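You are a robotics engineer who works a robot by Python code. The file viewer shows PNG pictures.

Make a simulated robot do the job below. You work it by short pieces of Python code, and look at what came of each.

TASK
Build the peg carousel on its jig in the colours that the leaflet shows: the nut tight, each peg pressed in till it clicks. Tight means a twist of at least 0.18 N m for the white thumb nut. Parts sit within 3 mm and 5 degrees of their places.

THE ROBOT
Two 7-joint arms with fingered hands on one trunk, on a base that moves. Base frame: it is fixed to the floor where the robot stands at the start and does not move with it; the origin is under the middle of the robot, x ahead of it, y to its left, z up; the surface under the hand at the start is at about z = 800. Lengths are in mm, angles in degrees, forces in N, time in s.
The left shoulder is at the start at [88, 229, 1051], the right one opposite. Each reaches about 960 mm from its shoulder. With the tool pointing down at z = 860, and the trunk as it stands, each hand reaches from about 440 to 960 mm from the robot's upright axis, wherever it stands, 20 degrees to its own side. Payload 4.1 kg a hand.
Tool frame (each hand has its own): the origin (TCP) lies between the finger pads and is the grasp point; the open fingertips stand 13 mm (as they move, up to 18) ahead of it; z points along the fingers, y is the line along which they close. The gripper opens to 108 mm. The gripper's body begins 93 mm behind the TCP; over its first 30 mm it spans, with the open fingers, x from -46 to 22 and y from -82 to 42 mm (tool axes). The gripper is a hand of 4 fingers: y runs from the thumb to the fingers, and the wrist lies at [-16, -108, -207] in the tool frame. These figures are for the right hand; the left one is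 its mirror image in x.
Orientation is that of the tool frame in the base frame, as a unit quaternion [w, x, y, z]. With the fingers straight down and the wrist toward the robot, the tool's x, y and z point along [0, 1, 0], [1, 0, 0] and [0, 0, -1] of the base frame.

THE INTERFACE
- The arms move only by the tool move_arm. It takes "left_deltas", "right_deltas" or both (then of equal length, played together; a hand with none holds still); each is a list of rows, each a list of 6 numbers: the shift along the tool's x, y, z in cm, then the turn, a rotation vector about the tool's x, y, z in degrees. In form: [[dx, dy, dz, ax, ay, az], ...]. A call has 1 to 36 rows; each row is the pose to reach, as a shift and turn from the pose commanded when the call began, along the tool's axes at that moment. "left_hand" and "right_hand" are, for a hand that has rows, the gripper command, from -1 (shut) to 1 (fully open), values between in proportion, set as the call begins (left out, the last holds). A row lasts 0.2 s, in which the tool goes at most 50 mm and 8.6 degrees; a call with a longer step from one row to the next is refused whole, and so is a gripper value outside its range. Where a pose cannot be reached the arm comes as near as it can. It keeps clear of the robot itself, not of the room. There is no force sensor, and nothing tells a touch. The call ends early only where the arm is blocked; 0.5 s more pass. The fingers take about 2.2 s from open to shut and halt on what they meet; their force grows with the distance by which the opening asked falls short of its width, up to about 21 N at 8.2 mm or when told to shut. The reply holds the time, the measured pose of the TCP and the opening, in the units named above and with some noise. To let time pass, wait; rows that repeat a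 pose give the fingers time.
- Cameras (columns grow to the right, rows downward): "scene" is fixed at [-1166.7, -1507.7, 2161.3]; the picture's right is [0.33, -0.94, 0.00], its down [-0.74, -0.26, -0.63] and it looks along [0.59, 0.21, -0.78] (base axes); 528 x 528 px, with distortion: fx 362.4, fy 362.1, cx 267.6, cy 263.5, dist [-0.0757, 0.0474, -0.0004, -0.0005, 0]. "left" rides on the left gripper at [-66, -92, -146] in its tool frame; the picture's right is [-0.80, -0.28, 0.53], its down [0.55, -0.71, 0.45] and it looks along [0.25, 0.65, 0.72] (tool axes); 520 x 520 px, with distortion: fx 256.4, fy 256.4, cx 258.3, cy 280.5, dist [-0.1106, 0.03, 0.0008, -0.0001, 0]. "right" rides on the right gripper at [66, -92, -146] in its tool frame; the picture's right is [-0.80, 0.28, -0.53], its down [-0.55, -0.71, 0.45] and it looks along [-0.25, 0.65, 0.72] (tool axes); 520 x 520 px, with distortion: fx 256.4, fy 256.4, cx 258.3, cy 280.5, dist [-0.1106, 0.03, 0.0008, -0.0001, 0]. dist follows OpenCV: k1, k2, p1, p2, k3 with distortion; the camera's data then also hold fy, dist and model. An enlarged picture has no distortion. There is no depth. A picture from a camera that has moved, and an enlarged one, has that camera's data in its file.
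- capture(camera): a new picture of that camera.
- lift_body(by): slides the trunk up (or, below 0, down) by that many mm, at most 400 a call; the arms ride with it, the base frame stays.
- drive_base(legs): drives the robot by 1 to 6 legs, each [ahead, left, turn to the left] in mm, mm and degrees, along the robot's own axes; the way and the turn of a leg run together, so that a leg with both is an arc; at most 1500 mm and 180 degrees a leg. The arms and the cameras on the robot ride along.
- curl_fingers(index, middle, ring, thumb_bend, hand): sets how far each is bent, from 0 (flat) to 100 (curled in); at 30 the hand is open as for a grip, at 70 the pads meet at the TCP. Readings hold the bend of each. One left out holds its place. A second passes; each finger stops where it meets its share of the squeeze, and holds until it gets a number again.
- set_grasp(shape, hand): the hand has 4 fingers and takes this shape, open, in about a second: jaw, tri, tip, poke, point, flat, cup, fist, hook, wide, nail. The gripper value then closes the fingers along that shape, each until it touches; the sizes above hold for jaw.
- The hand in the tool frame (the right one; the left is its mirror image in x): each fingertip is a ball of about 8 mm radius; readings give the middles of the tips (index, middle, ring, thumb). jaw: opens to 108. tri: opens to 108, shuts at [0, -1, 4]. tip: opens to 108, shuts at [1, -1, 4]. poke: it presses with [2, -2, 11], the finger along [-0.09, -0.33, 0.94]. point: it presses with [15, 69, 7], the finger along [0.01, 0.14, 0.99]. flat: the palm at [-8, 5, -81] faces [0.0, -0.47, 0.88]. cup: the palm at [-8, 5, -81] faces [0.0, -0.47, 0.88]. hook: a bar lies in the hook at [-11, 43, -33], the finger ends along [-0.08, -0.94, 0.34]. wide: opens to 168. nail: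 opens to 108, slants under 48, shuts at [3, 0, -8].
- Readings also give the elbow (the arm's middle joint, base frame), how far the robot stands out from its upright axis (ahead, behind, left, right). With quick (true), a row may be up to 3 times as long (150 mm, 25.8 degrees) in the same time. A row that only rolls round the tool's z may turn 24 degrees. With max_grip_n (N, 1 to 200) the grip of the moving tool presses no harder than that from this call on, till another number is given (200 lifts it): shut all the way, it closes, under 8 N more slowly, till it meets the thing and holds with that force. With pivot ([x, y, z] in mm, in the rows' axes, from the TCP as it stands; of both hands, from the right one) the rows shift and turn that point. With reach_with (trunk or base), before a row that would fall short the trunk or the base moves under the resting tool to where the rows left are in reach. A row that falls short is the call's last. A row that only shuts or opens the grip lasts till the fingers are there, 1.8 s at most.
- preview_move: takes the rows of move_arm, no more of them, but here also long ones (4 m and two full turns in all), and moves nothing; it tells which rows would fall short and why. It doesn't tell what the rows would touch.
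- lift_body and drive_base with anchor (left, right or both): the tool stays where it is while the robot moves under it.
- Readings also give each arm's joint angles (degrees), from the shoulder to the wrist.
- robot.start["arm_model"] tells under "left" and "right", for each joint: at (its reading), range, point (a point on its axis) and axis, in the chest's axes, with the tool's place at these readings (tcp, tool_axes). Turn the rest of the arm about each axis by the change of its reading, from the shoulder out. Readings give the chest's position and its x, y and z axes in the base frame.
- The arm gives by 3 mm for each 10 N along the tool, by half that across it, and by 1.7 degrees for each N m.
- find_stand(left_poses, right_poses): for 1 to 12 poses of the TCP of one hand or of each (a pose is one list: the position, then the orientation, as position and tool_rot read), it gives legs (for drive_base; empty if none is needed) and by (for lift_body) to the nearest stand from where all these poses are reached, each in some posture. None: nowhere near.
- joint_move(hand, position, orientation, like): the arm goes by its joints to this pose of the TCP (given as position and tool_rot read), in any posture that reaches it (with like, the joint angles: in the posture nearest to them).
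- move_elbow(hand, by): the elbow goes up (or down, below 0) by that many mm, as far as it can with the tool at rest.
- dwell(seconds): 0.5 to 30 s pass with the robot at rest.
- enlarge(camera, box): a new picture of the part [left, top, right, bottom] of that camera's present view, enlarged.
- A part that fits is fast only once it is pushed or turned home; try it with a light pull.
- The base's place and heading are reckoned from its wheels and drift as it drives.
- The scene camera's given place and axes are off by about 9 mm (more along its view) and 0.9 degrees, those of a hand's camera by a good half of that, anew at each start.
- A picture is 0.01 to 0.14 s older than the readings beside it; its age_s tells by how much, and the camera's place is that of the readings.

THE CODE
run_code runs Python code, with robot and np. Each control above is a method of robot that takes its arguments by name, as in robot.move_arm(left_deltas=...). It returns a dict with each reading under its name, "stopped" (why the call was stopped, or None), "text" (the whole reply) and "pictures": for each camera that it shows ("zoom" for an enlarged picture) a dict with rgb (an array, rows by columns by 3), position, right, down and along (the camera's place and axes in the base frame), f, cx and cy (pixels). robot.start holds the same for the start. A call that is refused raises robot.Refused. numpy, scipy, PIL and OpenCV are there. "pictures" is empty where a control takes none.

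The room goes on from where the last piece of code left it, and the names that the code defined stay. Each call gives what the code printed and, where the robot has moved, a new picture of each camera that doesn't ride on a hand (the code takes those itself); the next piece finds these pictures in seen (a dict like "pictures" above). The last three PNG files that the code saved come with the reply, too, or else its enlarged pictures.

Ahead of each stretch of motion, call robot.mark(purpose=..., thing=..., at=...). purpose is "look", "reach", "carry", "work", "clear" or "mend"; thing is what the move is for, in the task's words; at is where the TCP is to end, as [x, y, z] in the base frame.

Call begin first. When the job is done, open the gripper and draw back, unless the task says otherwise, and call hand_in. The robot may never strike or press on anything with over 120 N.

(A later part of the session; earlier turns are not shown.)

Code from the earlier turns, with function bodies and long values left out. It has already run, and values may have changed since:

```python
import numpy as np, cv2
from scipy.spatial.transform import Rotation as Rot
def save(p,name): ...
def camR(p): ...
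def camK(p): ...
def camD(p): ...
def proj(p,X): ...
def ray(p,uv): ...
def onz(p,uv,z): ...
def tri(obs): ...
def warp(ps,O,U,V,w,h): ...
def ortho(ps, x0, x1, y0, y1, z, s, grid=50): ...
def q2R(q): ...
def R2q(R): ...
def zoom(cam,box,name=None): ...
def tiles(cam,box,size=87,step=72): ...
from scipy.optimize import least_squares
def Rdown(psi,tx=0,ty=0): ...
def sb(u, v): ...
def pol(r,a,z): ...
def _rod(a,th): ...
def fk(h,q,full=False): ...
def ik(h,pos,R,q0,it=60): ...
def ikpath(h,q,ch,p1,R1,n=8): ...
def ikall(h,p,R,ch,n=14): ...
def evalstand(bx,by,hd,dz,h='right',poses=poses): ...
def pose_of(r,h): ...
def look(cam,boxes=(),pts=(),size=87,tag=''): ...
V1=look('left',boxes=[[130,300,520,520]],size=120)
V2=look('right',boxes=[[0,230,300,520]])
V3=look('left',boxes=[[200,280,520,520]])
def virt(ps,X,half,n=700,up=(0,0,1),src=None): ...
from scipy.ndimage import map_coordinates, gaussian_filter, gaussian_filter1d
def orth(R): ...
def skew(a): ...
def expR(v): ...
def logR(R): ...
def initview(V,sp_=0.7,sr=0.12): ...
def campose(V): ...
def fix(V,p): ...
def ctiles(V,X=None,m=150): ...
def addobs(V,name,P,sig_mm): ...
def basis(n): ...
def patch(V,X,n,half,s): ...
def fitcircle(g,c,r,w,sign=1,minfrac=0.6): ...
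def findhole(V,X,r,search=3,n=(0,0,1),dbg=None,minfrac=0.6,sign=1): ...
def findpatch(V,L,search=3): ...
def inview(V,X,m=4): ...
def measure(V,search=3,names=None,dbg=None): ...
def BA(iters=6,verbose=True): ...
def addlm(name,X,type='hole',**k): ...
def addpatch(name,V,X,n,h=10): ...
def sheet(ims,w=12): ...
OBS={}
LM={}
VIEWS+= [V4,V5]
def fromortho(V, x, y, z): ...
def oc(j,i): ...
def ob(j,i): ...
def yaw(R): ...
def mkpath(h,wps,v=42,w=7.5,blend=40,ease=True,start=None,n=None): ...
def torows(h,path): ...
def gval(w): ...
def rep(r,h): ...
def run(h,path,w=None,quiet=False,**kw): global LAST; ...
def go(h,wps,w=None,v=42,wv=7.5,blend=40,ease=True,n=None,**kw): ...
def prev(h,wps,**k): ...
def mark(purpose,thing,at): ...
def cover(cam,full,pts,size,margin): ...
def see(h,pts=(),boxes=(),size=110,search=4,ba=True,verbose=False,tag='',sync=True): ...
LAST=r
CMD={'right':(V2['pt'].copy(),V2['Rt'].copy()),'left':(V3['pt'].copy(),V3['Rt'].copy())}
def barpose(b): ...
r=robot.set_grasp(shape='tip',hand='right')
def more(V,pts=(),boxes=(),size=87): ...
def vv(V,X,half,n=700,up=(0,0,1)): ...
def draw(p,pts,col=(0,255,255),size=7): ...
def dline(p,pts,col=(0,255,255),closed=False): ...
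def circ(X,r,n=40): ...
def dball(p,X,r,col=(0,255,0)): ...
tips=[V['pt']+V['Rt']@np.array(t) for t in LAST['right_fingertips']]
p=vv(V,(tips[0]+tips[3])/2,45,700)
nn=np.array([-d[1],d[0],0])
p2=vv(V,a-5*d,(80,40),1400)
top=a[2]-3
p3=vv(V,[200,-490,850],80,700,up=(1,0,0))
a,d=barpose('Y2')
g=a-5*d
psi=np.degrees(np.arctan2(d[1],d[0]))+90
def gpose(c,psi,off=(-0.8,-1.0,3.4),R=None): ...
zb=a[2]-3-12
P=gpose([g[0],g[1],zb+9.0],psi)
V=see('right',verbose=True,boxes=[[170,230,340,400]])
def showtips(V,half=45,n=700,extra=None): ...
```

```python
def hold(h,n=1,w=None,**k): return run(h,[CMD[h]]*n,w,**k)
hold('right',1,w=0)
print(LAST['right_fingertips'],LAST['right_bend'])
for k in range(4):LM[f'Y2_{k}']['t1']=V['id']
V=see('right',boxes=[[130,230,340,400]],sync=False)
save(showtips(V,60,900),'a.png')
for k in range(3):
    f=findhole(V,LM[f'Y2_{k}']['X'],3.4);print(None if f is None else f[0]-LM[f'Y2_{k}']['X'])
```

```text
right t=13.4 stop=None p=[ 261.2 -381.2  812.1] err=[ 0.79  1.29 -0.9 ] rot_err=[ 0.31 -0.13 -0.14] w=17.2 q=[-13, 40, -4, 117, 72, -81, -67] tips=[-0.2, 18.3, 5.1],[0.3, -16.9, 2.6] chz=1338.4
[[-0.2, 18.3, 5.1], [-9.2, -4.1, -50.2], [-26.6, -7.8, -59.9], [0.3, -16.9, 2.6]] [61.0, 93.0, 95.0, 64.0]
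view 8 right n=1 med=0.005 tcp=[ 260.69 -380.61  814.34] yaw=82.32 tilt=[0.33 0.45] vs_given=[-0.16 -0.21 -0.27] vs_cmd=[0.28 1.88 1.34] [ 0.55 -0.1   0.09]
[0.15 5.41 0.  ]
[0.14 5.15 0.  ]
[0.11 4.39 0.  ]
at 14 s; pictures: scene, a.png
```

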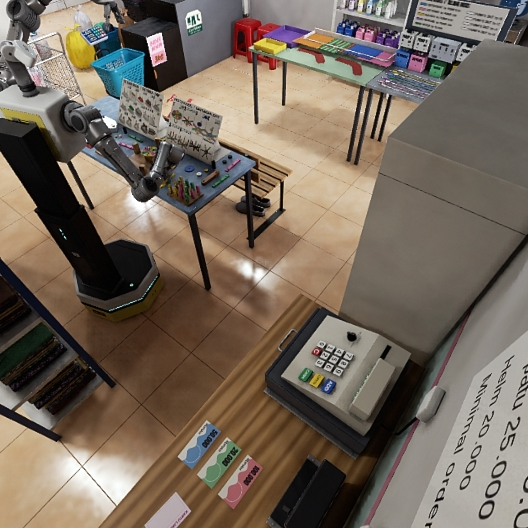

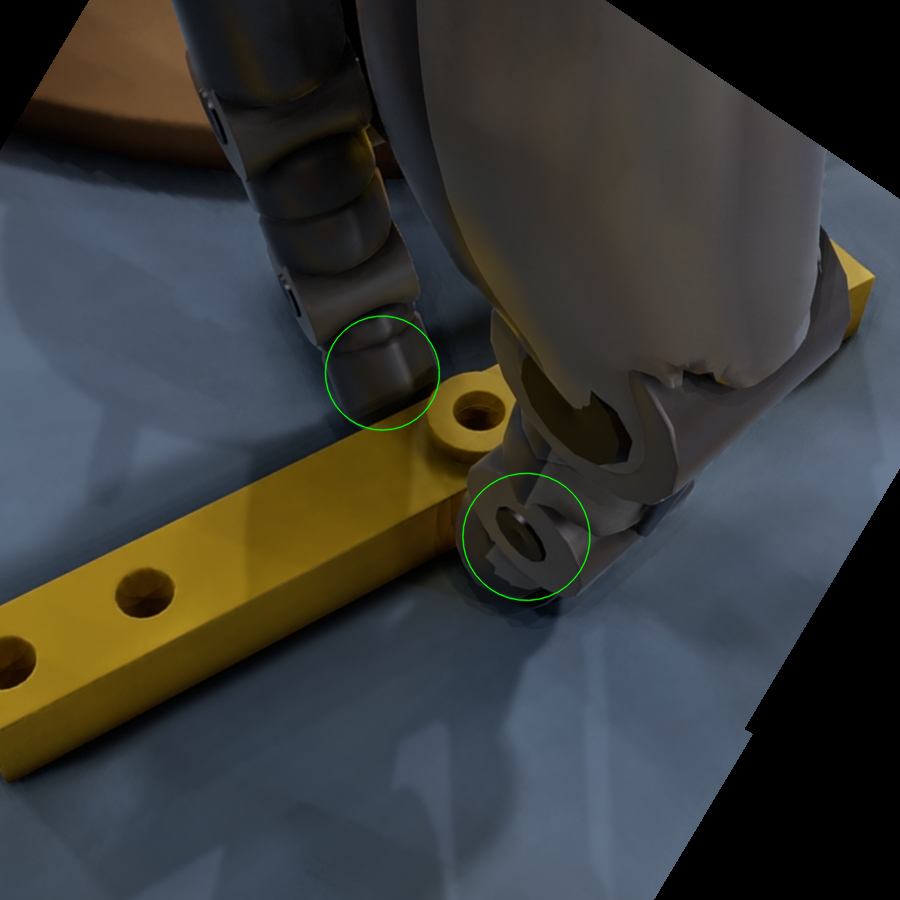

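```python
Vg=V
# rough hub from earlier views
o3=campose(V3)[1]
f3=fix(V3,V3['full'])
def refix(V,x,y,z): # ortho coordinate made with the given pose -> corrected pose, at height z
    uv=proj(V['full'],np.array([x,y,800.]));return onz(fix(V,V['full']),uv,z)
HC=refix(V3,*ob(759,742),875);e=refix(V3,*ob(742,655),885)-refix(V3,*ob(778,832),885);HA=np.degrees(np.arctan2(e[1],e[0]));print(HC,HA)
def hp(r,s,z): a=np.radians(HA+s);return np.array([HC[0]+r*np.cos(a),HC[1]+r*np.sin(a),z])
p0,Rq=CMD['right']
T=(hp(84,0,935),Rdown(HA+90))
mark("carry","yellow arm",hp(84,0,888))
go('right',[(p0+[0,0,150],Rq),(hp(84,0,965),T[1]),T],v=40,blend=60)
V=see('right',boxes=[[90,200,330,400]],verbose=True,size=87)
p=vv(V,hp(25,0,885),75,1200);save(p,'a.png');save(V['full'],'b.png')
```

```text
[ 404.07 -196.36  875.  ] 12.033960674275693
right t=16.8 stop=None p=[ 487.6 -178.3  933.6] err=[ 1.37  0.54 -1.4 ] rot_err=[0.23 0.02 0.03] w=8.1 q=[34, 30, -25, 97, 76, -92, -57] tips=[0.9, 11.9, 5.3],[-0.4, -13.0, 2.8] chz=1337.3
BA n 199 median mm 0.019 bad []
  right dp [-1.85 -3.06  3.35] +- [0.66 0.65 1.86] dr [ 0.01 -0.12  0.37] +- [0.08 0.08 0.14]
  left dp [-1.55 -0.27 -3.68] +- [1.44 1.46 1.96] dr [ 0.86  0.   -0.51] +- [0.13 0.13 0.16]
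view 9 right n=7 med=0.020 tcp=[ 486.87 -178.4   934.04] yaw=102.13 tilt=[-0.14  0.22] vs_given=[-0.1  -0.08 -0.22] vs_cmd=[ 0.64  0.44 -0.96] [0.22 0.14 0.1 ]
at 17 s; pictures: scene, a.png, b.png
```

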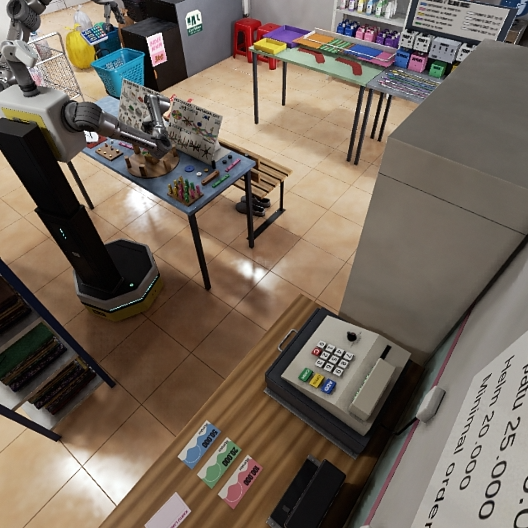

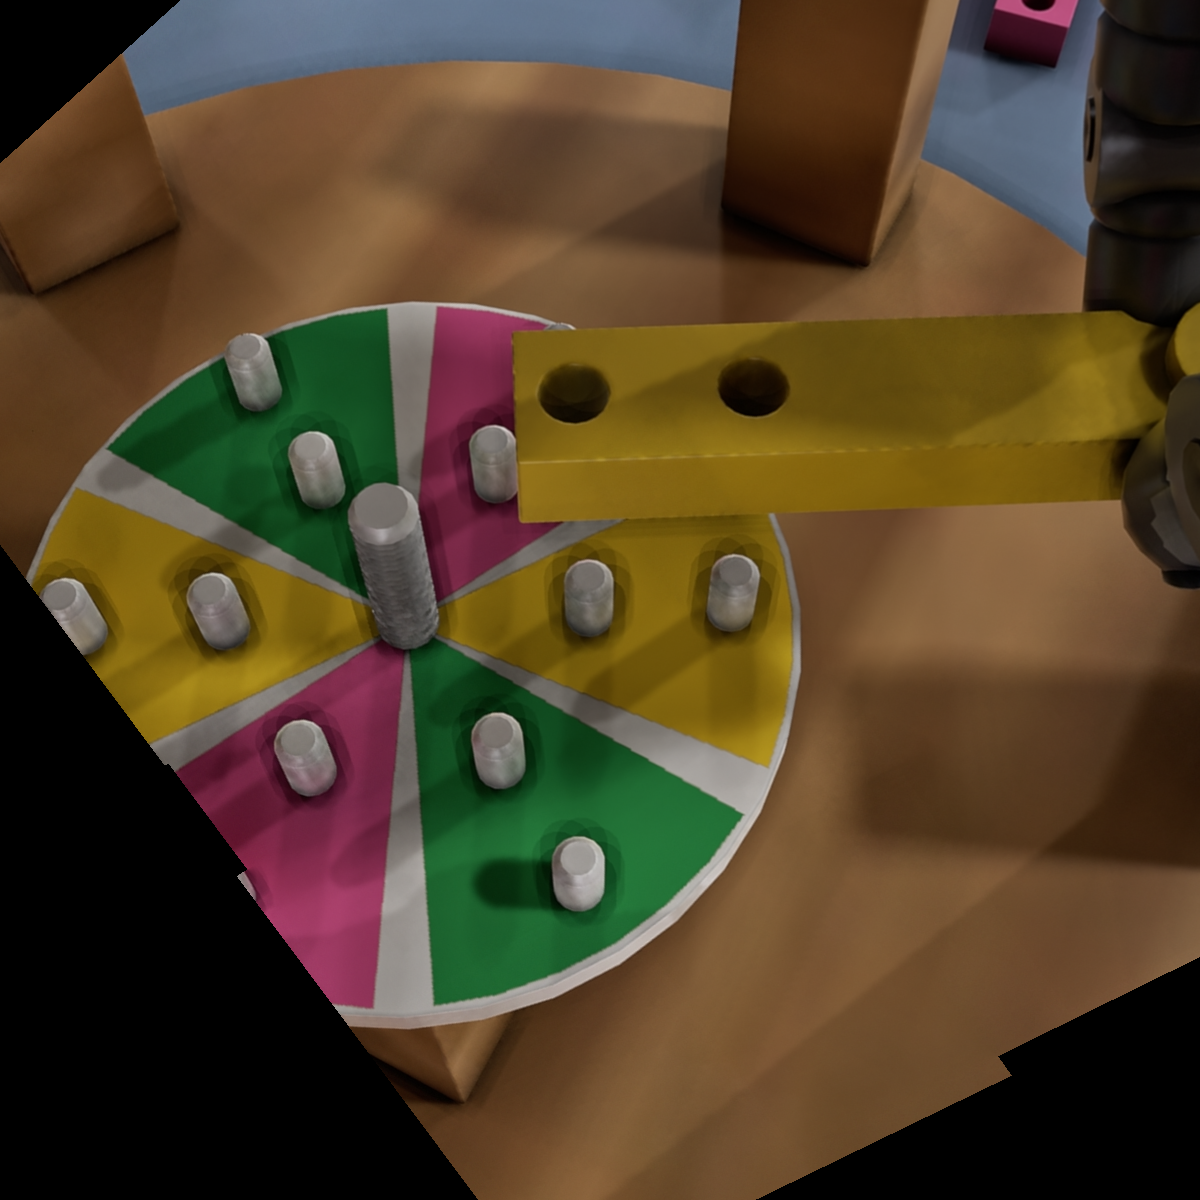

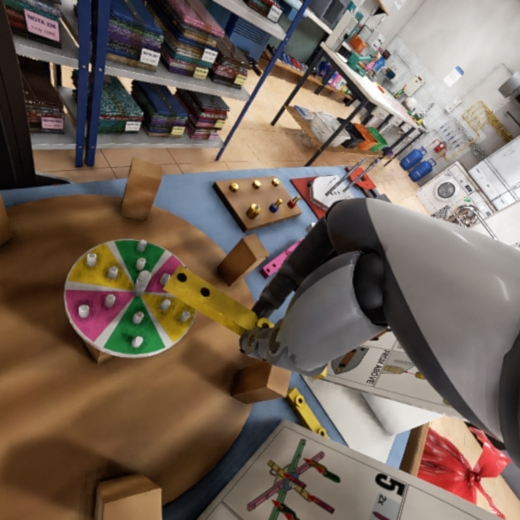

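```python
lib7=r'''
def seg(a,b,step=1.5):
    a=np.array(a,float);b=np.array(b,float);L=np.linalg.norm(b-a);n=max(2,int(L/step))
    return a+np.outer((np.arange(n)+.5)/n,b-a),np.tile((b-a)/L,(n,1))
def arc(c,r,a0=0,a1=360,step=0.8):
    n=max(3,int(np.radians(abs(a1-a0))*r/step));th=np.radians(a0+(np.arange(n)+.5)/n*(a1-a0))
    return np.array(c,float)+r*np.c_[np.cos(th),np.sin(th),0*th],np.c_[-np.sin(th),np.cos(th),0*th]
def cat(es): return np.vstack([e[0] for e in es]),np.vstack([e[1] for e in es])
def feat(im,mode):
    f=im.astype(np.float32)
    if mode=='log': return np.log(f+14)
    if mode=='sat': return ((f.max(2)-f.min(2))/(f.max(2)+5))[...,None]*2
    if mode=='chroma': return (f+3)/(f.sum(2,keepdims=True)+9)*5
def findedges(p,F,P,T,w,thr=0.012):
    u=proj(p,P);t=proj(p,P+T*0.1)-u;t/=np.linalg.norm(t,axis=1,keepdims=True)+1e-9;n=np.c_[-t[:,1],t[:,0]]
    ss=np.arange(-w,w+.01,.5);pr=0
    for dt in(-2,0,2):
        xy=u[:,None]+n[:,None]*ss[None,:,None]+t[:,None]*dt
        pr=pr+np.stack([map_coordinates(F[...,c],[xy[...,1],xy[...,0]],order=1,mode='nearest') for c in range(F.shape[2])],-1)/3
    g=np.linalg.norm(np.gradient(pr,axis=1),axis=2)*2/np.sqrt(F.shape[2])
    lm=np.zeros_like(g,bool);lm[:,1:-1]=(g[:,1:-1]>=g[:,:-2])&(g[:,1:-1]>=g[:,2:])
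    sc=np.where(lm,np.minimum(g,0.08)**.7*np.exp(-.5*(ss/(w*.8))**2)+g*.05,0);k=sc.argmax(1);i=np.arange(len(k));kk=np.clip(k,1,len(ss)-2)
    den=g[i,kk-1]+g[i,kk+1]-2*g[i,kk];off=np.clip(np.where(den<-1e-9,(g[i,kk-1]-g[i,kk+1])/(2*den-1e-12),0),-.5,.5)*.5
    H,W=F.shape[:2];ins=(u[:,0]>3)&(u[:,0]<W-4)&(u[:,1]>3)&(u[:,1]<H-4)
    blk=p['blk'][np.clip(u[:,1],0,H-1).astype(int),np.clip(u[:,0],0,W-1).astype(int)]
    ok=(g[i,k]>thr)&(sc[i,k]>0)&ins&~blk
    return u+n*(ss[k]+off)[:,None],n,ok
def fitmodel(ps,fn,x0,sig,ws=(20,12,8,5,4,3),mode='log',thr=0.012,xp=None,show=True):
    """fn(x,p)->(P,T) in the base frame; ps: virtual pictures"""
    if isinstance(ps,dict):ps=[ps]
    x=np.array(x0,float);xp=np.array(x0 if xp is None else xp,float);sig=np.array(sig,float);Fs=[]
    for p in ps:
        p.setdefault('raw',p['rgb'].copy());p['blk']=cv2.dilate((p['raw'].max(2)==0).astype(np.uint8),np.ones((15,15),np.uint8))>0
        Fs.append(cv2.GaussianBlur(feat(p['raw'],mode),(0,0),1.0).reshape(p['raw'].shape[0],p['raw'].shape[1],-1))
    for w in ws:
        E=[findedges(p,F,*fn(x,p),w,thr) for p,F in zip(ps,Fs)];c=max(w/5,0.8)
        def res(x):
            r=np.concatenate([((proj(p,fn(x,p)[0])-q)*n).sum(1)[ok] for p,(q,n,ok) in zip(ps,E)])
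            return np.r_[np.sign(r)*c*np.sqrt(np.log1p((r/c)**2))/2.5,(x-xp)/sig]
        s=least_squares(res,x,method='lm');x=s.x
    sd=np.sqrt(np.diag(np.linalg.inv(s.jac.T@s.jac)));inl=[]
    for p,(q,n,ok) in zip(ps,E):
        u=proj(p,fn(x,p)[0]);r=np.abs(((u-q)*n).sum(1));good=ok&(r<1.5);inl.append(round(good.mean(),2));p['good']=good;p['E']=(q,n)
        if show:
            p['rgb']=p['raw'].copy()
            for a,gd in zip(u,good):cv2.circle(p['rgb'],(int(a[0]*16),int(a[1]*16)),20,(0,255,255) if gd else (255,0,0),-1,cv2.LINE_AA,4)
    return x,sd,inl
def hubmodel(x,p=None):
    cx,cy,z,A,ha,R=x;es=[]
    for s in range(6):
        for sg in(-1,1):
            a=np.radians(A+60*s+sg*ha);e=np.array([np.cos(a),np.sin(a),0]);es.append((np.array([cx,cy,z])+np.outer(np.linspace(14,46,22),e),np.tile(e,(22,1))))
    return cat(es)
# bar frame: origin on the top face under the inner socket, x outward, z up
def barmodel(side,s0=-73,s1=65,skip=None):
    es=[seg([-72,8,0],[64,8,0]),seg([-72,-8,0],[64,-8,0]),seg([-72,8*side,-12],[64,8*side,-12]),seg([-73,-7,0],[-73,7,0],.7),seg([65,-7,0],[65,7,0],.7),
        seg([-73,8*side,-1],[-73,8*side,-11],.7),seg([65,8*side,-1],[65,8*side,-11],.7),arc([-67,0,0],3.45,step=.5),arc([-49,0,0],3.45,step=.5),arc([0,0,2.8],3.4,step=.5),arc([50,0,2.8],3.4,step=.5)]
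    P,T=cat(es);m=(P[:,0]>=s0)&(P[:,0]<=s1)
    m&=~((P[:,1]*side<-7.5)&((np.abs(P[:,0])<9)|(np.abs(P[:,0]-50)<9)))
    if skip:m&=~((P[:,0]>skip[0])&(P[:,0]<skip[1]))
    return P[m],T[m]
def fitrigid(ps,M,R,t,sp_=(4,4,4),sr=(5,5,5),piv=None,**k):
    piv=M[0].mean(0) if piv is None else np.array(piv,float)
    def pose(x):
        Rn=R@expR(np.radians(x[3:]));return Rn,t+R@(x[:3]+piv)-Rn@piv
    def fn(x,p):
        Rn,tn=pose(x);return M[0]@Rn.T+tn,M[1]@Rn.T
    x,sd,inl=fitmodel(ps,fn,np.zeros(6),np.r_[sp_,sr],**k)
    return pose(x)+(x,sd,inl)
def Rz(a): return Rot.from_euler('z',a,degrees=True).as_matrix()
def ypr(R): return Rot.from_matrix(R).as_euler('ZYX',degrees=True)
'''
open('lib7.py','w').write(lib7); exec(lib7)
V9=V
more(V9,boxes=[[55,230,200,370]])
ps=[vv(W,[HC[0],HC[1],872],62,n,up=up) for W,n,up in [(V9,900,(0,0,1)),(V3,500,(1,0,0)),(V2,500,(0,0,1)),(V1,500,(1,0,0))]]
x,sd,inl=fitmodel(ps,hubmodel,[HC[0],HC[1],874,HA,26,49],[10,10,10,3,2,1],mode='sat',ws=(25,18,12,8,5,4),thr=0.03);print(x,sd,inl)
for p in ps:
    x1,sd1,inl1=fitmodel(p,hubmodel,x,[10,10,.001,3,.001,1],mode='sat',ws=(8,5,4),thr=0.03);print('  ',x1,inl1)
HUBX=x
# bar in hand
a,d=barpose('Y2');Rb=Rz(np.degrees(np.arctan2(d[1],d[0])));tb=a-[0,0,2.8]
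V7=VIEWS[7];Rh=V7['Rt'].T@Rb;th=V7['Rt'].T@(tb-V7['pt']);print('before grip',th,ypr(Rdown(90)@Rh))
Rb=V9['Rt']@Rh;tb=V9['Rt']@th+V9['pt']
pb=vv(V9,tb+Rb@[-38,0,-4],(50,30),1000)
Rb2,tb2,x,sd,inl=fitrigid(pb,barmodel(-1,-73,-14),Rb,tb,ws=(40,30,20,12,8,5,4,3));print(x,sd,inl)
print('in tool',V9['Rt'].T@(tb2-V9['pt']),ypr(Rdown(90)@V9['Rt'].T@Rb2))
save(pb,'a.png');save(np.hstack([cv2.resize(p['rgb'],(450,450)) for p in ps]),'b.png')
```

```text
[ 404.46 -196.    880.38   11.94   25.83   49.  ] [0.03 0.04 0.1  0.04 0.04 1.  ] [np.float64(0.88), np.float64(1.0), np.float64(0.91), np.float64(0.49)]
   [ 404.5  -196.    880.38   11.92   25.83   49.  ] [np.float64(0.89)]
   [ 404.38 -196.05  880.38   11.91   25.83   49.  ] [np.float64(1.0)]
   [ 404.51 -195.99  880.38   11.89   25.83   49.  ] [np.float64(0.91)]
   [ 404.32 -195.88  880.38   11.84   25.83   49.  ] [np.float64(0.49)]
before grip [-5.56 -0.88  1.77] [0.16 0.25 0.08]
[-1.03  1.54 -2.07  0.15  2.01  1.16] [0.05 0.31 0.49 0.34 0.85 0.53] [np.float64(0.82)]
in tool [-4.51  1.74  5.69] [1.32 2.25 0.26]
at 17 s; pictures: a.png, b.png
```

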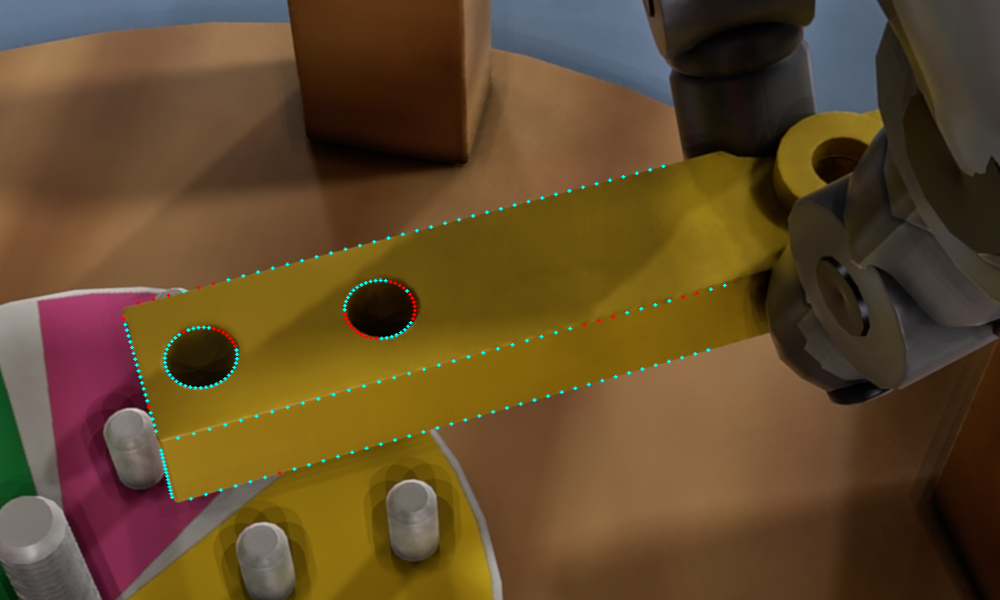

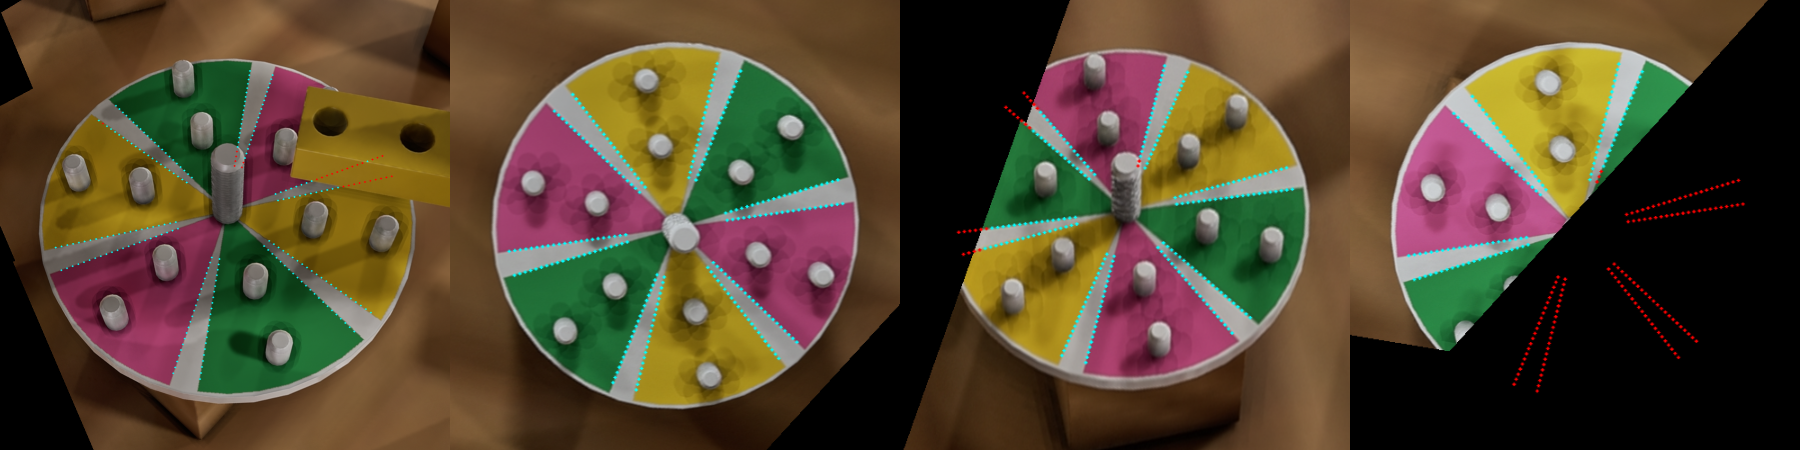

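```python
BD=dict(e0=-73,e1=65,hw=8,ht=12,h0=-67,h1=-49,s1=50,rh=3.45,rs=3.4,bz=2.8,rb=7)
def barmodel(side,s0=-80,s1=70,skip=None,D=None,end=-1):
    D=D or BD;e0,e1,hw,ht=D['e0'],D['e1'],D['hw'],D['ht']
    def sg(a,b,n):
        a=np.array(a,float);b=np.array(b,float);return a+np.outer((np.arange(n)+.5)/n,b-a),np.tile((b-a)/np.linalg.norm(b-a),(n,1))
    def ar(c,r,n=44):
        th=(np.arange(n)+.5)/n*2*np.pi;return np.array(c,float)+r*np.c_[np.cos(th),np.sin(th),0*th],np.c_[-np.sin(th),np.cos(th),0*th]
    def build(D):
        e0,e1,hw,ht=D['e0'],D['e1'],D['hw'],D['ht']
        return cat([sg([e0+1,hw,0],[e1-1,hw,0],110),sg([e0+1,-hw,0],[e1-1,-hw,0],110),sg([e0+1,hw*side,-ht],[e1-1,hw*side,-ht],110),sg([e0,-7,0],[e0,7,0],20),sg([e1,-7,0],[e1,7,0],20),
        sg([e0,hw*side,-1],[e0,hw*side,-11],12),sg([e1,hw*side,-1],[e1,hw*side,-11],12),ar([D['h0'],0,0],D['rh']),ar([D['h1'],0,0],D['rh']),ar([0,0,D['bz']],D['rs']),ar([D['s1'],0,D['bz']],D['rs'])])
    P,T=build(D);Q=build(BD)[0];m=(Q[:,0]>=s0)&(Q[:,0]<=s1)
    m&=~((Q[:,1]*side<-7.5)&((np.abs(Q[:,0])<9)|(np.abs(Q[:,0]-50)<9)))
    if skip:m&=~((Q[:,0]>skip[0])&(Q[:,0]<skip[1]))
    return P[m],T[m]
V6=VIEWS[6]
a,d=barpose('Y2');ps=[vv(V6,a-5*d,(85,55),1200),vv(V7,a-38*d-[0,0,5],(55,35),1000)];ps[0]['s1']=70;ps[1]['s1']=-12
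keys=['e0','e1','hw','ht','h0','h1','s1','rh','rs','bz']
def fn(x,p):
    D=dict(zip(keys,x[4:]));P,T=barmodel(-1,-80,p['s1'],D=D);R=Rz(x[3]);return P@R.T+x[:3],T@R.T
x0=np.r_[a-[0,0,2.8],np.degrees(np.arctan2(d[1],d[0])),[BD[k] for k in keys]]
x,sd,inl=fitmodel(ps,fn,x0,[1]*14,ws=(10,7,5,4,3));print(x[:4],dict(zip(keys,x[4:].round(2))),sd,inl)
save(ps[0],'a.png');save(ps[1],'b.png')
HC=HUBX[:3].copy();HA=HUBX[3]
def pinmodel(x,p):
    r1,r2,rp,hp_,ch,rs,hs=x;es=[];o=p['position']
    for s in range(6):
        for r in (r1,r2):
            c=hp(r,60*s,HC[2]);v=o-c;a0=np.degrees(np.arctan2(v[1],v[0]))
            th=np.radians(a0+np.linspace(-70,70,12));es.append((c+rp*np.c_[np.cos(th),np.sin(th),0*th],np.c_[-np.sin(th),np.cos(th),0*th]))
            for sg in(-1,1):
                e=np.radians(a0+sg*89);es.append((c+np.c_[[rp*np.cos(e)]*6,[rp*np.sin(e)]*6,np.linspace(1,7,6)],np.tile([0,0,1.],(6,1))))
            th=np.radians(a0+180+np.linspace(-45,45,8));es.append((c+[0,0,hp_]+(rp-ch)*np.c_[np.cos(th),np.sin(th),0*th],np.c_[-np.sin(th),np.cos(th),0*th]))
    return cat(es)
p=vv(V9,HC,55,1100);x,sd,inl=fitmodel(p,pinmodel,[22,40,3,9.5,.8,4,30],[1,1,1,2,.01,1,1],mode='sat',ws=(10,7,5,4,3),thr=.03);print(x,inl)
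for z in (28,30,32):dline(p,circ(HC+[0,0,z],2.9),(255,255,0))
save(p,'c.png')
```

```text
[ 265.97 -384.02  811.11   -7.61] {'e0': np.float64(-73.18), 'e1': np.float64(64.94), 'hw': np.float64(7.95), 'ht': np.float64(11.89), 'h0': np.float64(-67.11), 'h1': np.float64(-49.09), 's1': np.float64(50.04), 'rh': np.float64(3.54), 'rs': np.float64(3.41), 'bz': np.float64(3.21)} [0.1  0.05 0.12 0.03 0.1  0.13 0.02 0.11 0.11 0.11 0.12 0.03 0.04 0.2 ] [np.float64(0.95), np.float64(0.94)]
[23.01 41.05  3.05 11.14  0.8   4.   30.  ] [np.float64(0.79)]
at 17 s; pictures: a.png, b.png, c.png
```

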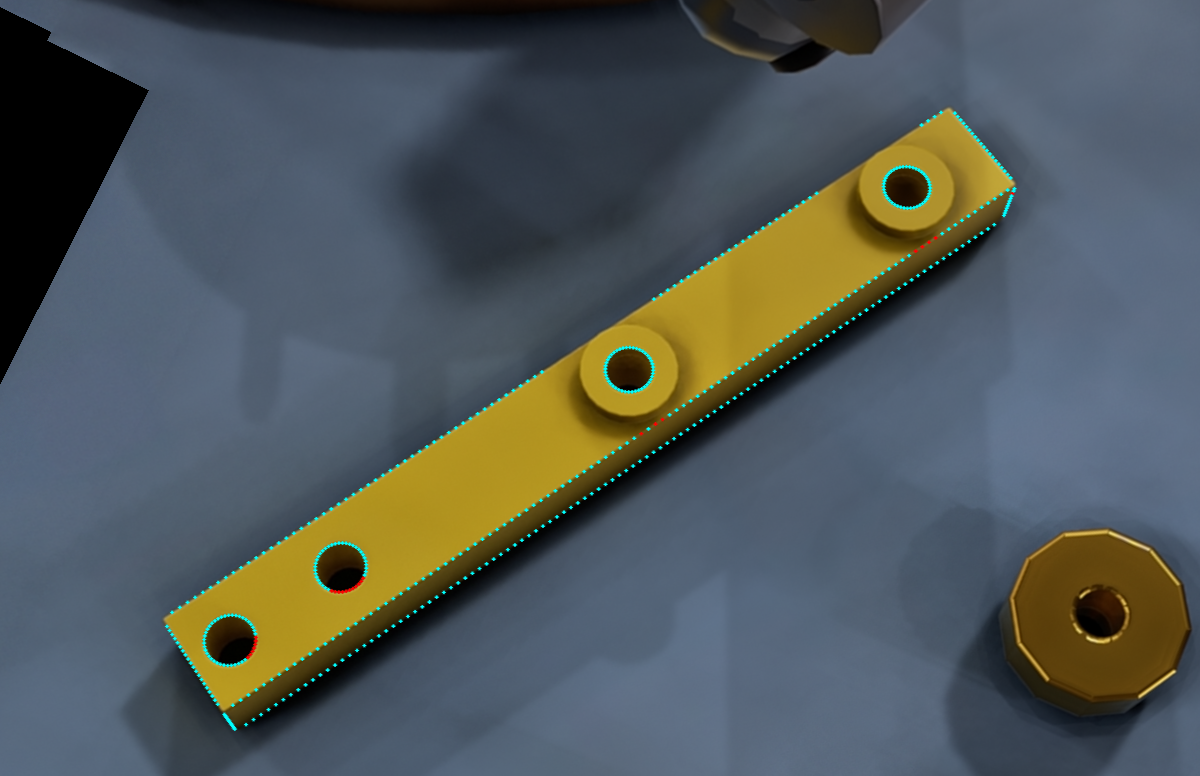

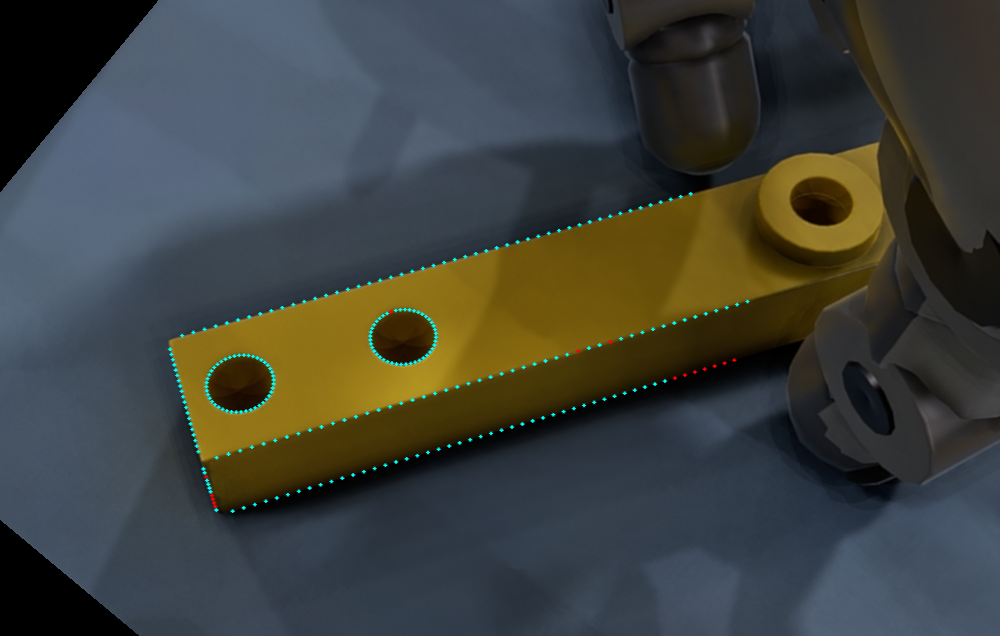

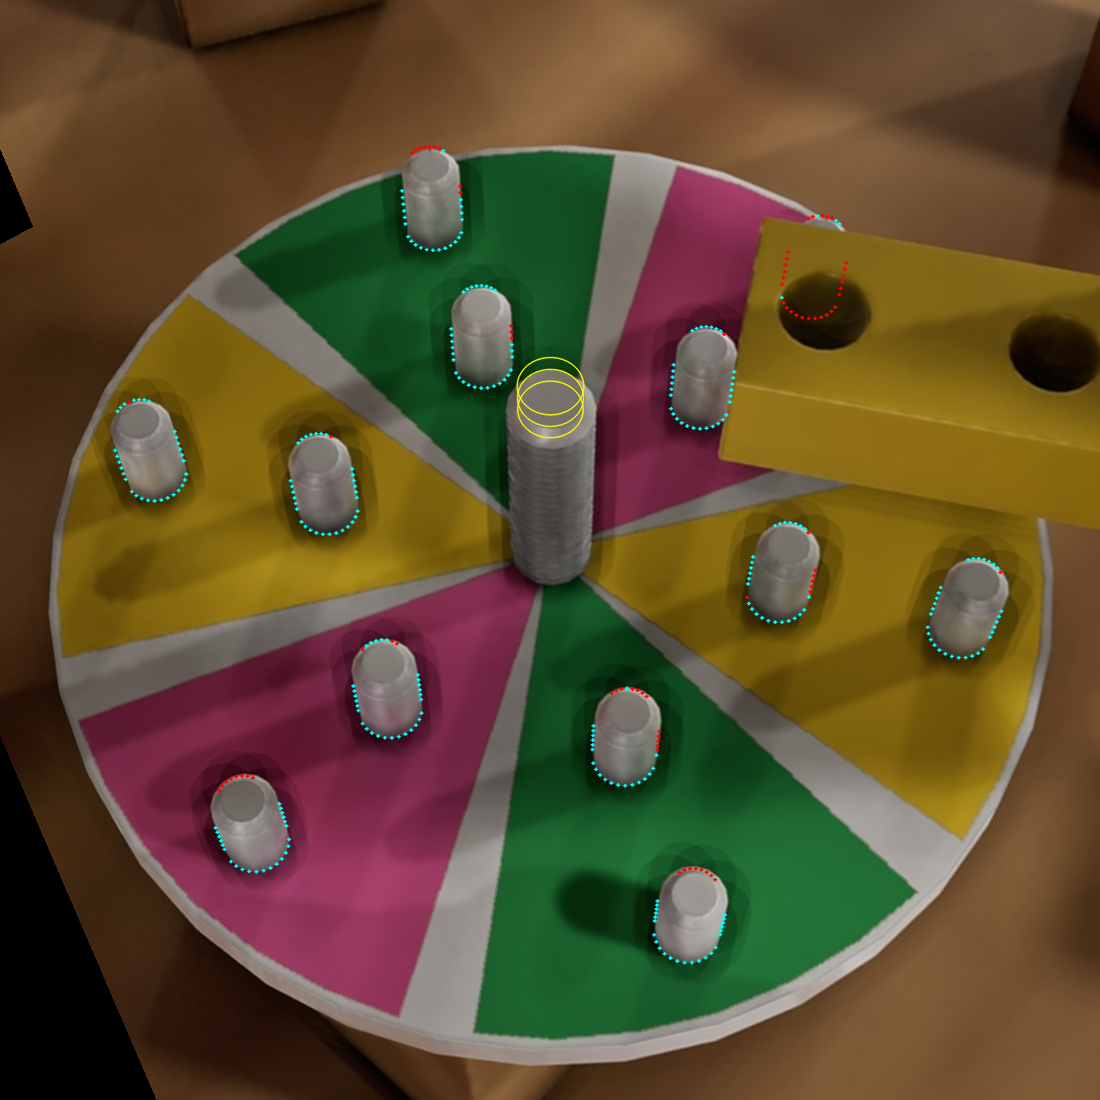

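```python
BD=dict(e0=-73.05,e1=65,hw=8,ht=12,h0=-67,h1=-49,s1=50,rh=3.5,rs=3.4,bz=3,rb=7)
def feat(im,mode):
    f=im.astype(np.float32)
    if mode=='log': return np.sqrt(f+6)/5
    if mode=='sat': return ((f.max(2)-f.min(2))/(f.max(2)+5))[...,None]*2
    if mode=='chroma': return (f+3)/(f.sum(2,keepdims=True)+9)*5
addlm('hub',HC,'hub',sig=[5,5,5])
for W,n,up in [(V9,900,(0,0,1)),(V3,500,(1,0,0)),(V2,500,(0,0,1))]:
    x1,sd1,inl1=fitmodel(vv(W,HC,62,n,up=up),hubmodel,HUBX,[10,10,.001,3,.001,1],mode='sat',ws=(8,5,4),thr=0.03);addobs(W,'hub',x1[:3],.05)
VL=see('left',pts=[HC,tb2,tb2+Rb2@[-60,0,0]],size=87)
M=cat([barmodel(-1,-73,-12),arc([0,0,3],7,95,215,.5),arc([0,0,3],3.4,60,230,.5)])
pb=vv(V9,tb+Rb@[-34,0,-4],(52,30),1100)
Rb2,tb2,x,sd,inl=fitrigid(pb,M,Rb,tb,ws=(40,30,20,12,8,5,4,3));print(x,sd,inl)
print('in tool',V9['Rt'].T@(tb2-V9['pt']),ypr(Rdown(90)@V9['Rt'].T@Rb2))
pl=vv(VL,tb2+Rb2@[-20,0,0],(110,80),900,up=(0,1,0));draw(pl,[tb2+Rb2@np.array(q) for q in [(-67,0,0),(-49,0,0),(0,0,3),(50,0,3)]])
save(pb,'a.png');save(pl,'b.png')
```

```text
view 10 left n=25 med=0.035 tcp=[ 574.52  -69.38 1508.21] yaw=0.13 tilt=[-0.05  0.14] vs_given=[ 0.63 -0.96  0.19] vs_cmd=[-1.48  1.35  1.37] [-0.02 -0.13 -0.03]
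[-0.79  1.24 -1.73 -0.13 -1.17 -0.55] [0.08 0.22 0.35 0.29 0.55 0.34] [np.float64(0.73)]
in tool [-4.81 -0.04  2.68] [-0.39 -0.92 -0.02]
at 17 s; pictures: a.png, b.png
```

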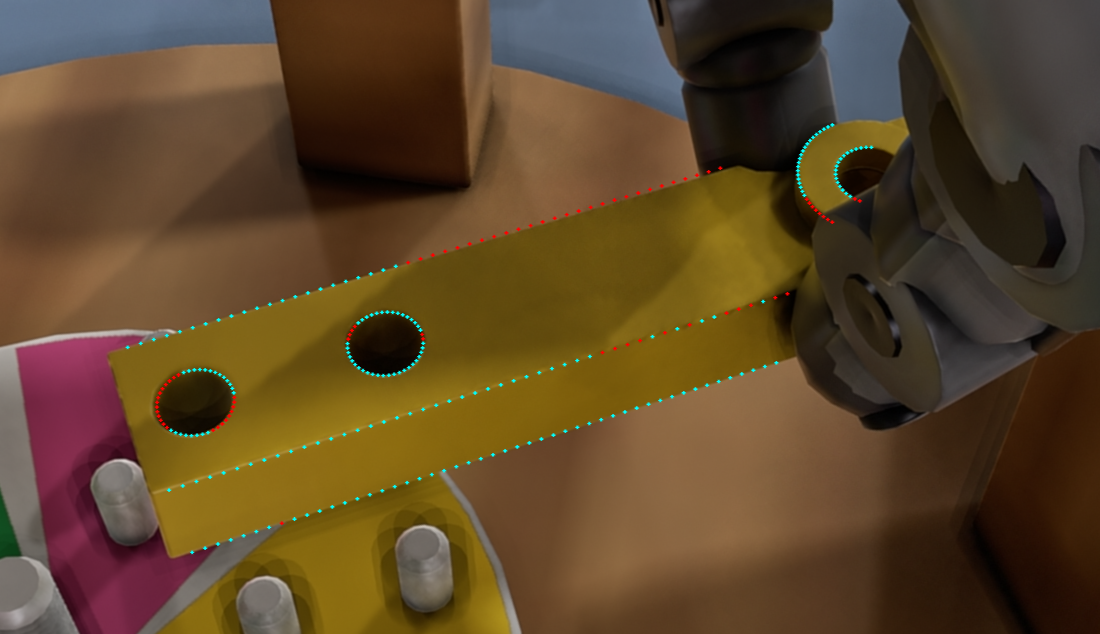

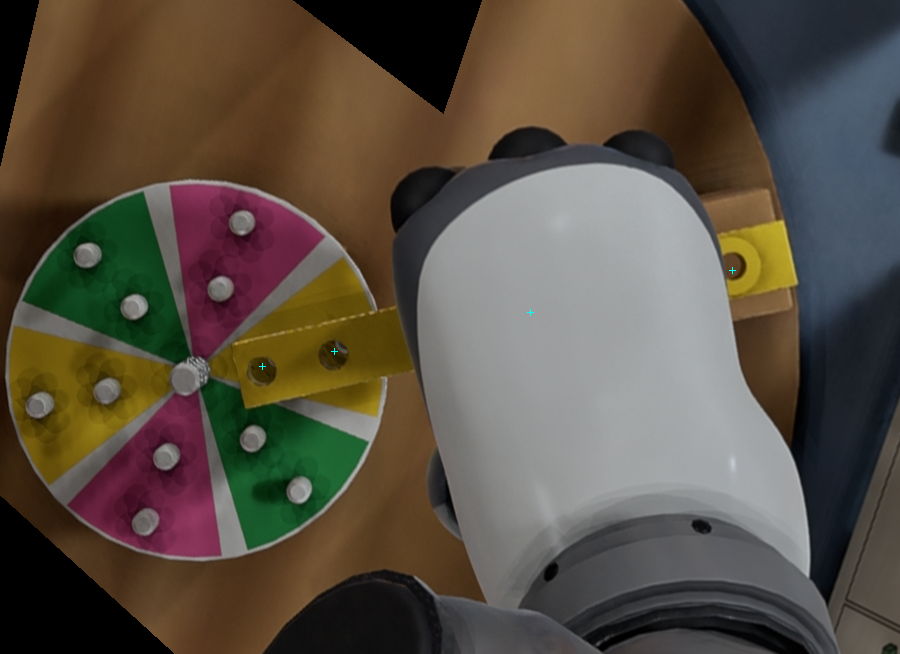

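```python
lib8=r'''
def hubobs(V,ws=(16,10,6,4)):
    if not inview(V,HC):return None
    o=campose(V)[1];d=np.linalg.norm(o-HC);n=int(np.clip(124*1540/d,450,1000))
    if not ctiles(V,HC,300):return None
    p=vv(V,HC,62,n,up=(0,0,1) if (o-HC)[2]/d<.95 else (1,0,0))
    x1,sd1,inl1=fitmodel(p,hubmodel,np.r_[HC,HA,25.83,49],[5,5,.001,.3,.001,1],mode='sat',ws=[w*n/900+1.5 for w in ws],thr=0.03,show=False)
    if inl1[0]>0.25 and sd1[:2].max()<.25: addobs(V,'hub',x1[:3],max(.05,sd1[:2].max()));return x1,inl1
    OBS.pop((V['id'],'hub'),None)
_measure0=measure
def measure(V,search=3,names=None,dbg=None):
    k=_measure0(V,search,names,dbg)
    if 'hub' in LM and V['id']<=LM['hub'].get('t1',1e9) and hubobs(V) is not None:k+=100
    return k
_BA0=BA
def BA(iters=6,verbose=True):
    global HC
    R=_BA0(iters,verbose)
    if 'hub' in LM:HC=LM['hub']['X'].copy()
    return R
def hp(r,s,z): a=np.radians(HA+s);return np.array([HC[0]+r*np.cos(a),HC[1]+r*np.sin(a),z])
def fitrigid(ps,Ms,R,t,sp_=(4,4,4),sr=(5,5,5),piv=None,**k):
    if isinstance(ps,dict):ps=[ps];Ms=[Ms]
    for p,M in zip(ps,Ms):p['M']=M
    piv=Ms[0][0].mean(0) if piv is None else np.array(piv,float)
    def pose(x):
        Rn=R@expR(np.radians(x[3:]));return Rn,t+R@(x[:3]+piv)-Rn@piv
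    def fn(x,p):
        Rn,tn=pose(x);return p['M'][0]@Rn.T+tn,p['M'][1]@Rn.T
    x,sd,inl=fitmodel(ps,fn,np.zeros(6),np.r_[sp_,sr],**k)
    return pose(x)+(x,sd,inl)
def barvis(V,R,t,ranges):
    o=R.T@(campose(V)[1]-t);side=1 if o[1]>0 else -1
    P,T=barmodel(side);m=np.zeros(len(P),bool)
    for a,b in ranges:m|=(P[:,0]>=a)&(P[:,0]<=b)
    if (abs(o[1])-8)/o[2]<0.15:m&=P[:,2]>-.5
    return P[m],T[m]
def barreport(R,t,s):
    Rg=Rz(HA+s);tg=hp(90,s,HC[2]+12)
    e=lambda q:Rg.T@(t+R@np.array(q,float)-tg-Rg@np.array(q,float))
    print('bar vs seat (radial, tang, up): hole0',e([-67,0,-12]),'hole1',e([-49,0,-12]),'outer',e([50,0,-12]),'ypr',ypr(Rg.T@R))
def intool(V,R,t): return V['Rt'].T@R,V['Rt'].T@(t-V['pt'])
def inbase(V,G): return V['Rt']@G[0],V['Rt']@G[1]+V['pt']
def toolfor(G,R,t): Rt=R@G[0].T;return t-Rt@G[1],Rt
'''
open('lib8.py','w').write(lib8); exec(lib8)
print(measure(VL,1.5));BA(4);print(HC)
pb=vv(V9,tb+Rb@[-34,0,-4],(52,30),1100);pl=vv(VL,tb2+Rb2@[-4,0,0],(85,35),1000,up=tuple(Rb2[:,1]))
M=cat([barvis(V9,Rb2,tb2,[(-80,-12)]),arc([0,0,3],7,95,190,.5),arc([0,0,3],3.4,60,210,.5)])
Rb3,tb3,x,sd,inl=fitrigid([pb,pl],[M,barvis(VL,Rb2,tb2,[(-80,-38),(52,70)])],Rb2,tb2,ws=(14,10,8,5,4,3));print(x,sd,inl)
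G=intool(V9,Rb3,tb3);print('in tool',G[1],ypr(Rdown(90)@G[0]));barreport(Rb3,tb3,0)
save(pb,'a.png');save(pl,'b.png')
```

```text
125
BA n 228 median mm 0.024 bad []
  right dp [-1.77 -3.19  3.4 ] +- [0.62 0.63 1.75] dr [ 0.01 -0.13  0.38] +- [0.07 0.07 0.14]
  left dp [-2.06  0.37 -3.69] +- [1.24 1.31 1.84] dr [ 0.89 -0.04 -0.51] +- [0.11 0.11 0.15]
[ 404.45 -196.17  880.41]
[-0.22 -0.89  1.55  0.5   1.83  1.02] [0.03 0.05 0.09 0.28 0.16 0.08] [np.float64(0.77), np.float64(0.7)]
in tool [-4.6  -0.14  2.56] [0.64 0.9  0.48]
bar vs seat (radial, tang, up): hole0 [-1.36 -0.6  40.24] hole1 [-1.37 -0.34 39.93] outer [-1.39  1.1  38.23] ypr [0.83 0.99 0.7 ]
at 17 s; pictures: a.png, b.png
```

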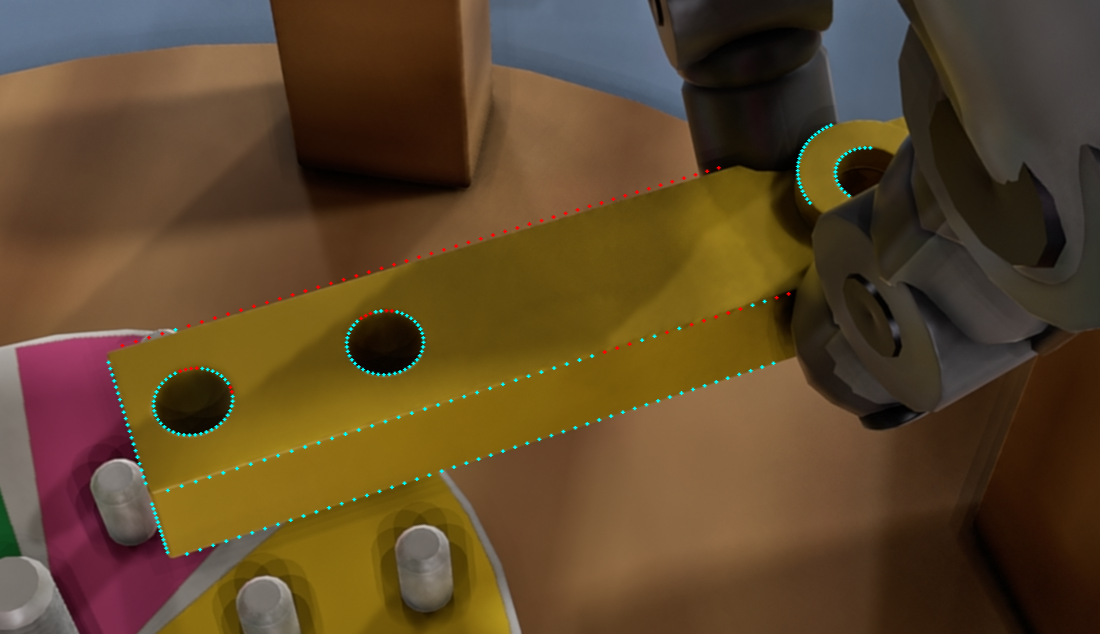

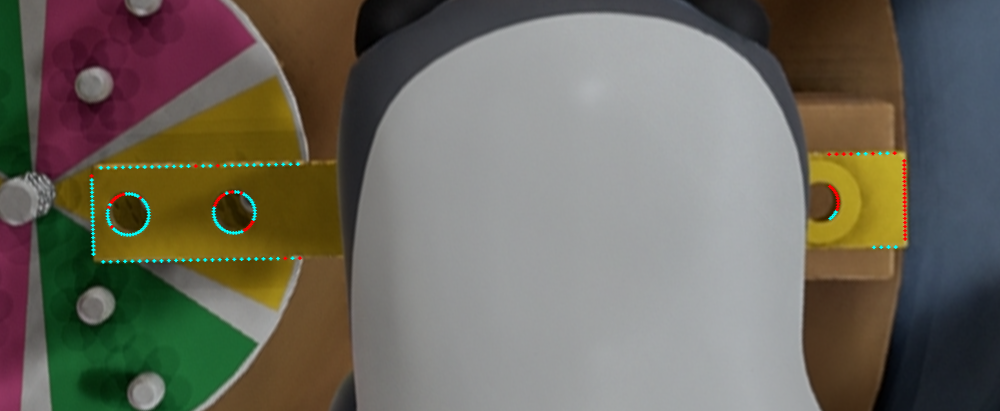

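```python
def seat(s,dz=0): return Rz(HA+s),hp(90,s,HC[2]+12+dz)
CMD['right']=(V9['pt'].copy(),V9['Rt'].copy())
go('right',[toolfor(G,*seat(0,14))],v=15)
def measbar(h,G,s,ranges,other=None,oranges=None,ws=(14,10,8,5,4,3),boss=True):
    Rb,tb=CMD[h][1]@G[0],CMD[h][1]@G[1]+CMD[h][0]
    pts=[tb+Rb@[x,y,0] for x in range(-75,70,20) for y in(-12,12)]+[hp(r,a,HC[2]) for r in(0,30,48) for a in range(0,360,40)]
    V=see(h,pts=pts,size=87);Rb,tb=inbase(V,G)
    lo=max(-73,min(a for a,b in ranges));hi=min(65,max(b for a,b in ranges))
    ps=[vv(V,tb+Rb@[(lo+hi)/2,0,-4],((hi-lo)/2+22,32),1000)];Ms=[barvis(V,Rb,tb,ranges)]
    if other:
        W=see(other,pts=pts,size=87);Rb,tb=inbase(V,G);o=campose(W)[1]-tb
        ps.append(vv(W,tb+Rb@[-4,0,0],(88,35),1000,up=tuple(Rb[:,1]*np.sign(-o@Rb[:,1])) if o[2]/np.linalg.norm(o)>.85 else (0,0,1)));Ms.append(barvis(W,Rb,tb,oranges))
        CMD[h]=(V['pt'].copy(),V['Rt'].copy())
    R,t,x,sd,inl=fitrigid(ps,Ms,Rb,tb,ws=ws,sp_=(2,2,2),sr=(3,3,3));print('fit',x,sd,inl)
    G=intool(V,R,t);print('in tool',G[1],ypr(Rdown(90)@G[0]));barreport(R,t,s)
    save(np.vstack([p['rgb'] for p in ps]),'a.png')
    return G,V
G,V=measbar('right',G,0,[(-80,-12)],'left',[(-80,-38),(52,70)])
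```

```text
right t=18.1 stop=None p=[ 489.2 -179.8  907.7] err=[ 1.28 -1.49 -1.2 ] rot_err=[-0.15 -0.45 -0.05] w=8.1 q=[32, 29, -27, 96, 73, -89, -59] tips=[0.9, 11.9, 5.3],[-0.4, -13.0, 2.8] chz=1337.2
view 11 right n=108 med=0.006 tcp=[ 487.93 -178.55  908.03] yaw=101.22 tilt=[ 1.34 -0.46] vs_given=[ 0.24  0.24 -0.33] vs_cmd=[ 0.01 -0.24 -0.87] [-0.18 -0.37 -0.07]
view 12 left n=125 med=0.026 tcp=[ 574.73  -68.97 1507.85] yaw=0.14 tilt=[-0.06  0.15] vs_given=[ 0.41 -0.71  0.09] vs_cmd=[ 0.21  0.41 -0.36] [0.01 0.01 0.01]
fit [ 0.08  0.23 -0.24 -0.02 -0.03 -0.1 ] [0.03 0.06 0.11 0.32 0.2  0.06] [np.float64(0.74), np.float64(0.82)]
in tool [-4.68  0.01  2.78] [0.54 0.87 0.46]
bar vs seat (radial, tang, up): hole0 [ 0.24  0.15 12.46] hole1 [ 0.24  0.09 12.57] outer [ 0.24 -0.19 13.18] ypr [-0.17 -0.35 -0.27]
at 18 s; pictures: scene, a.png
```

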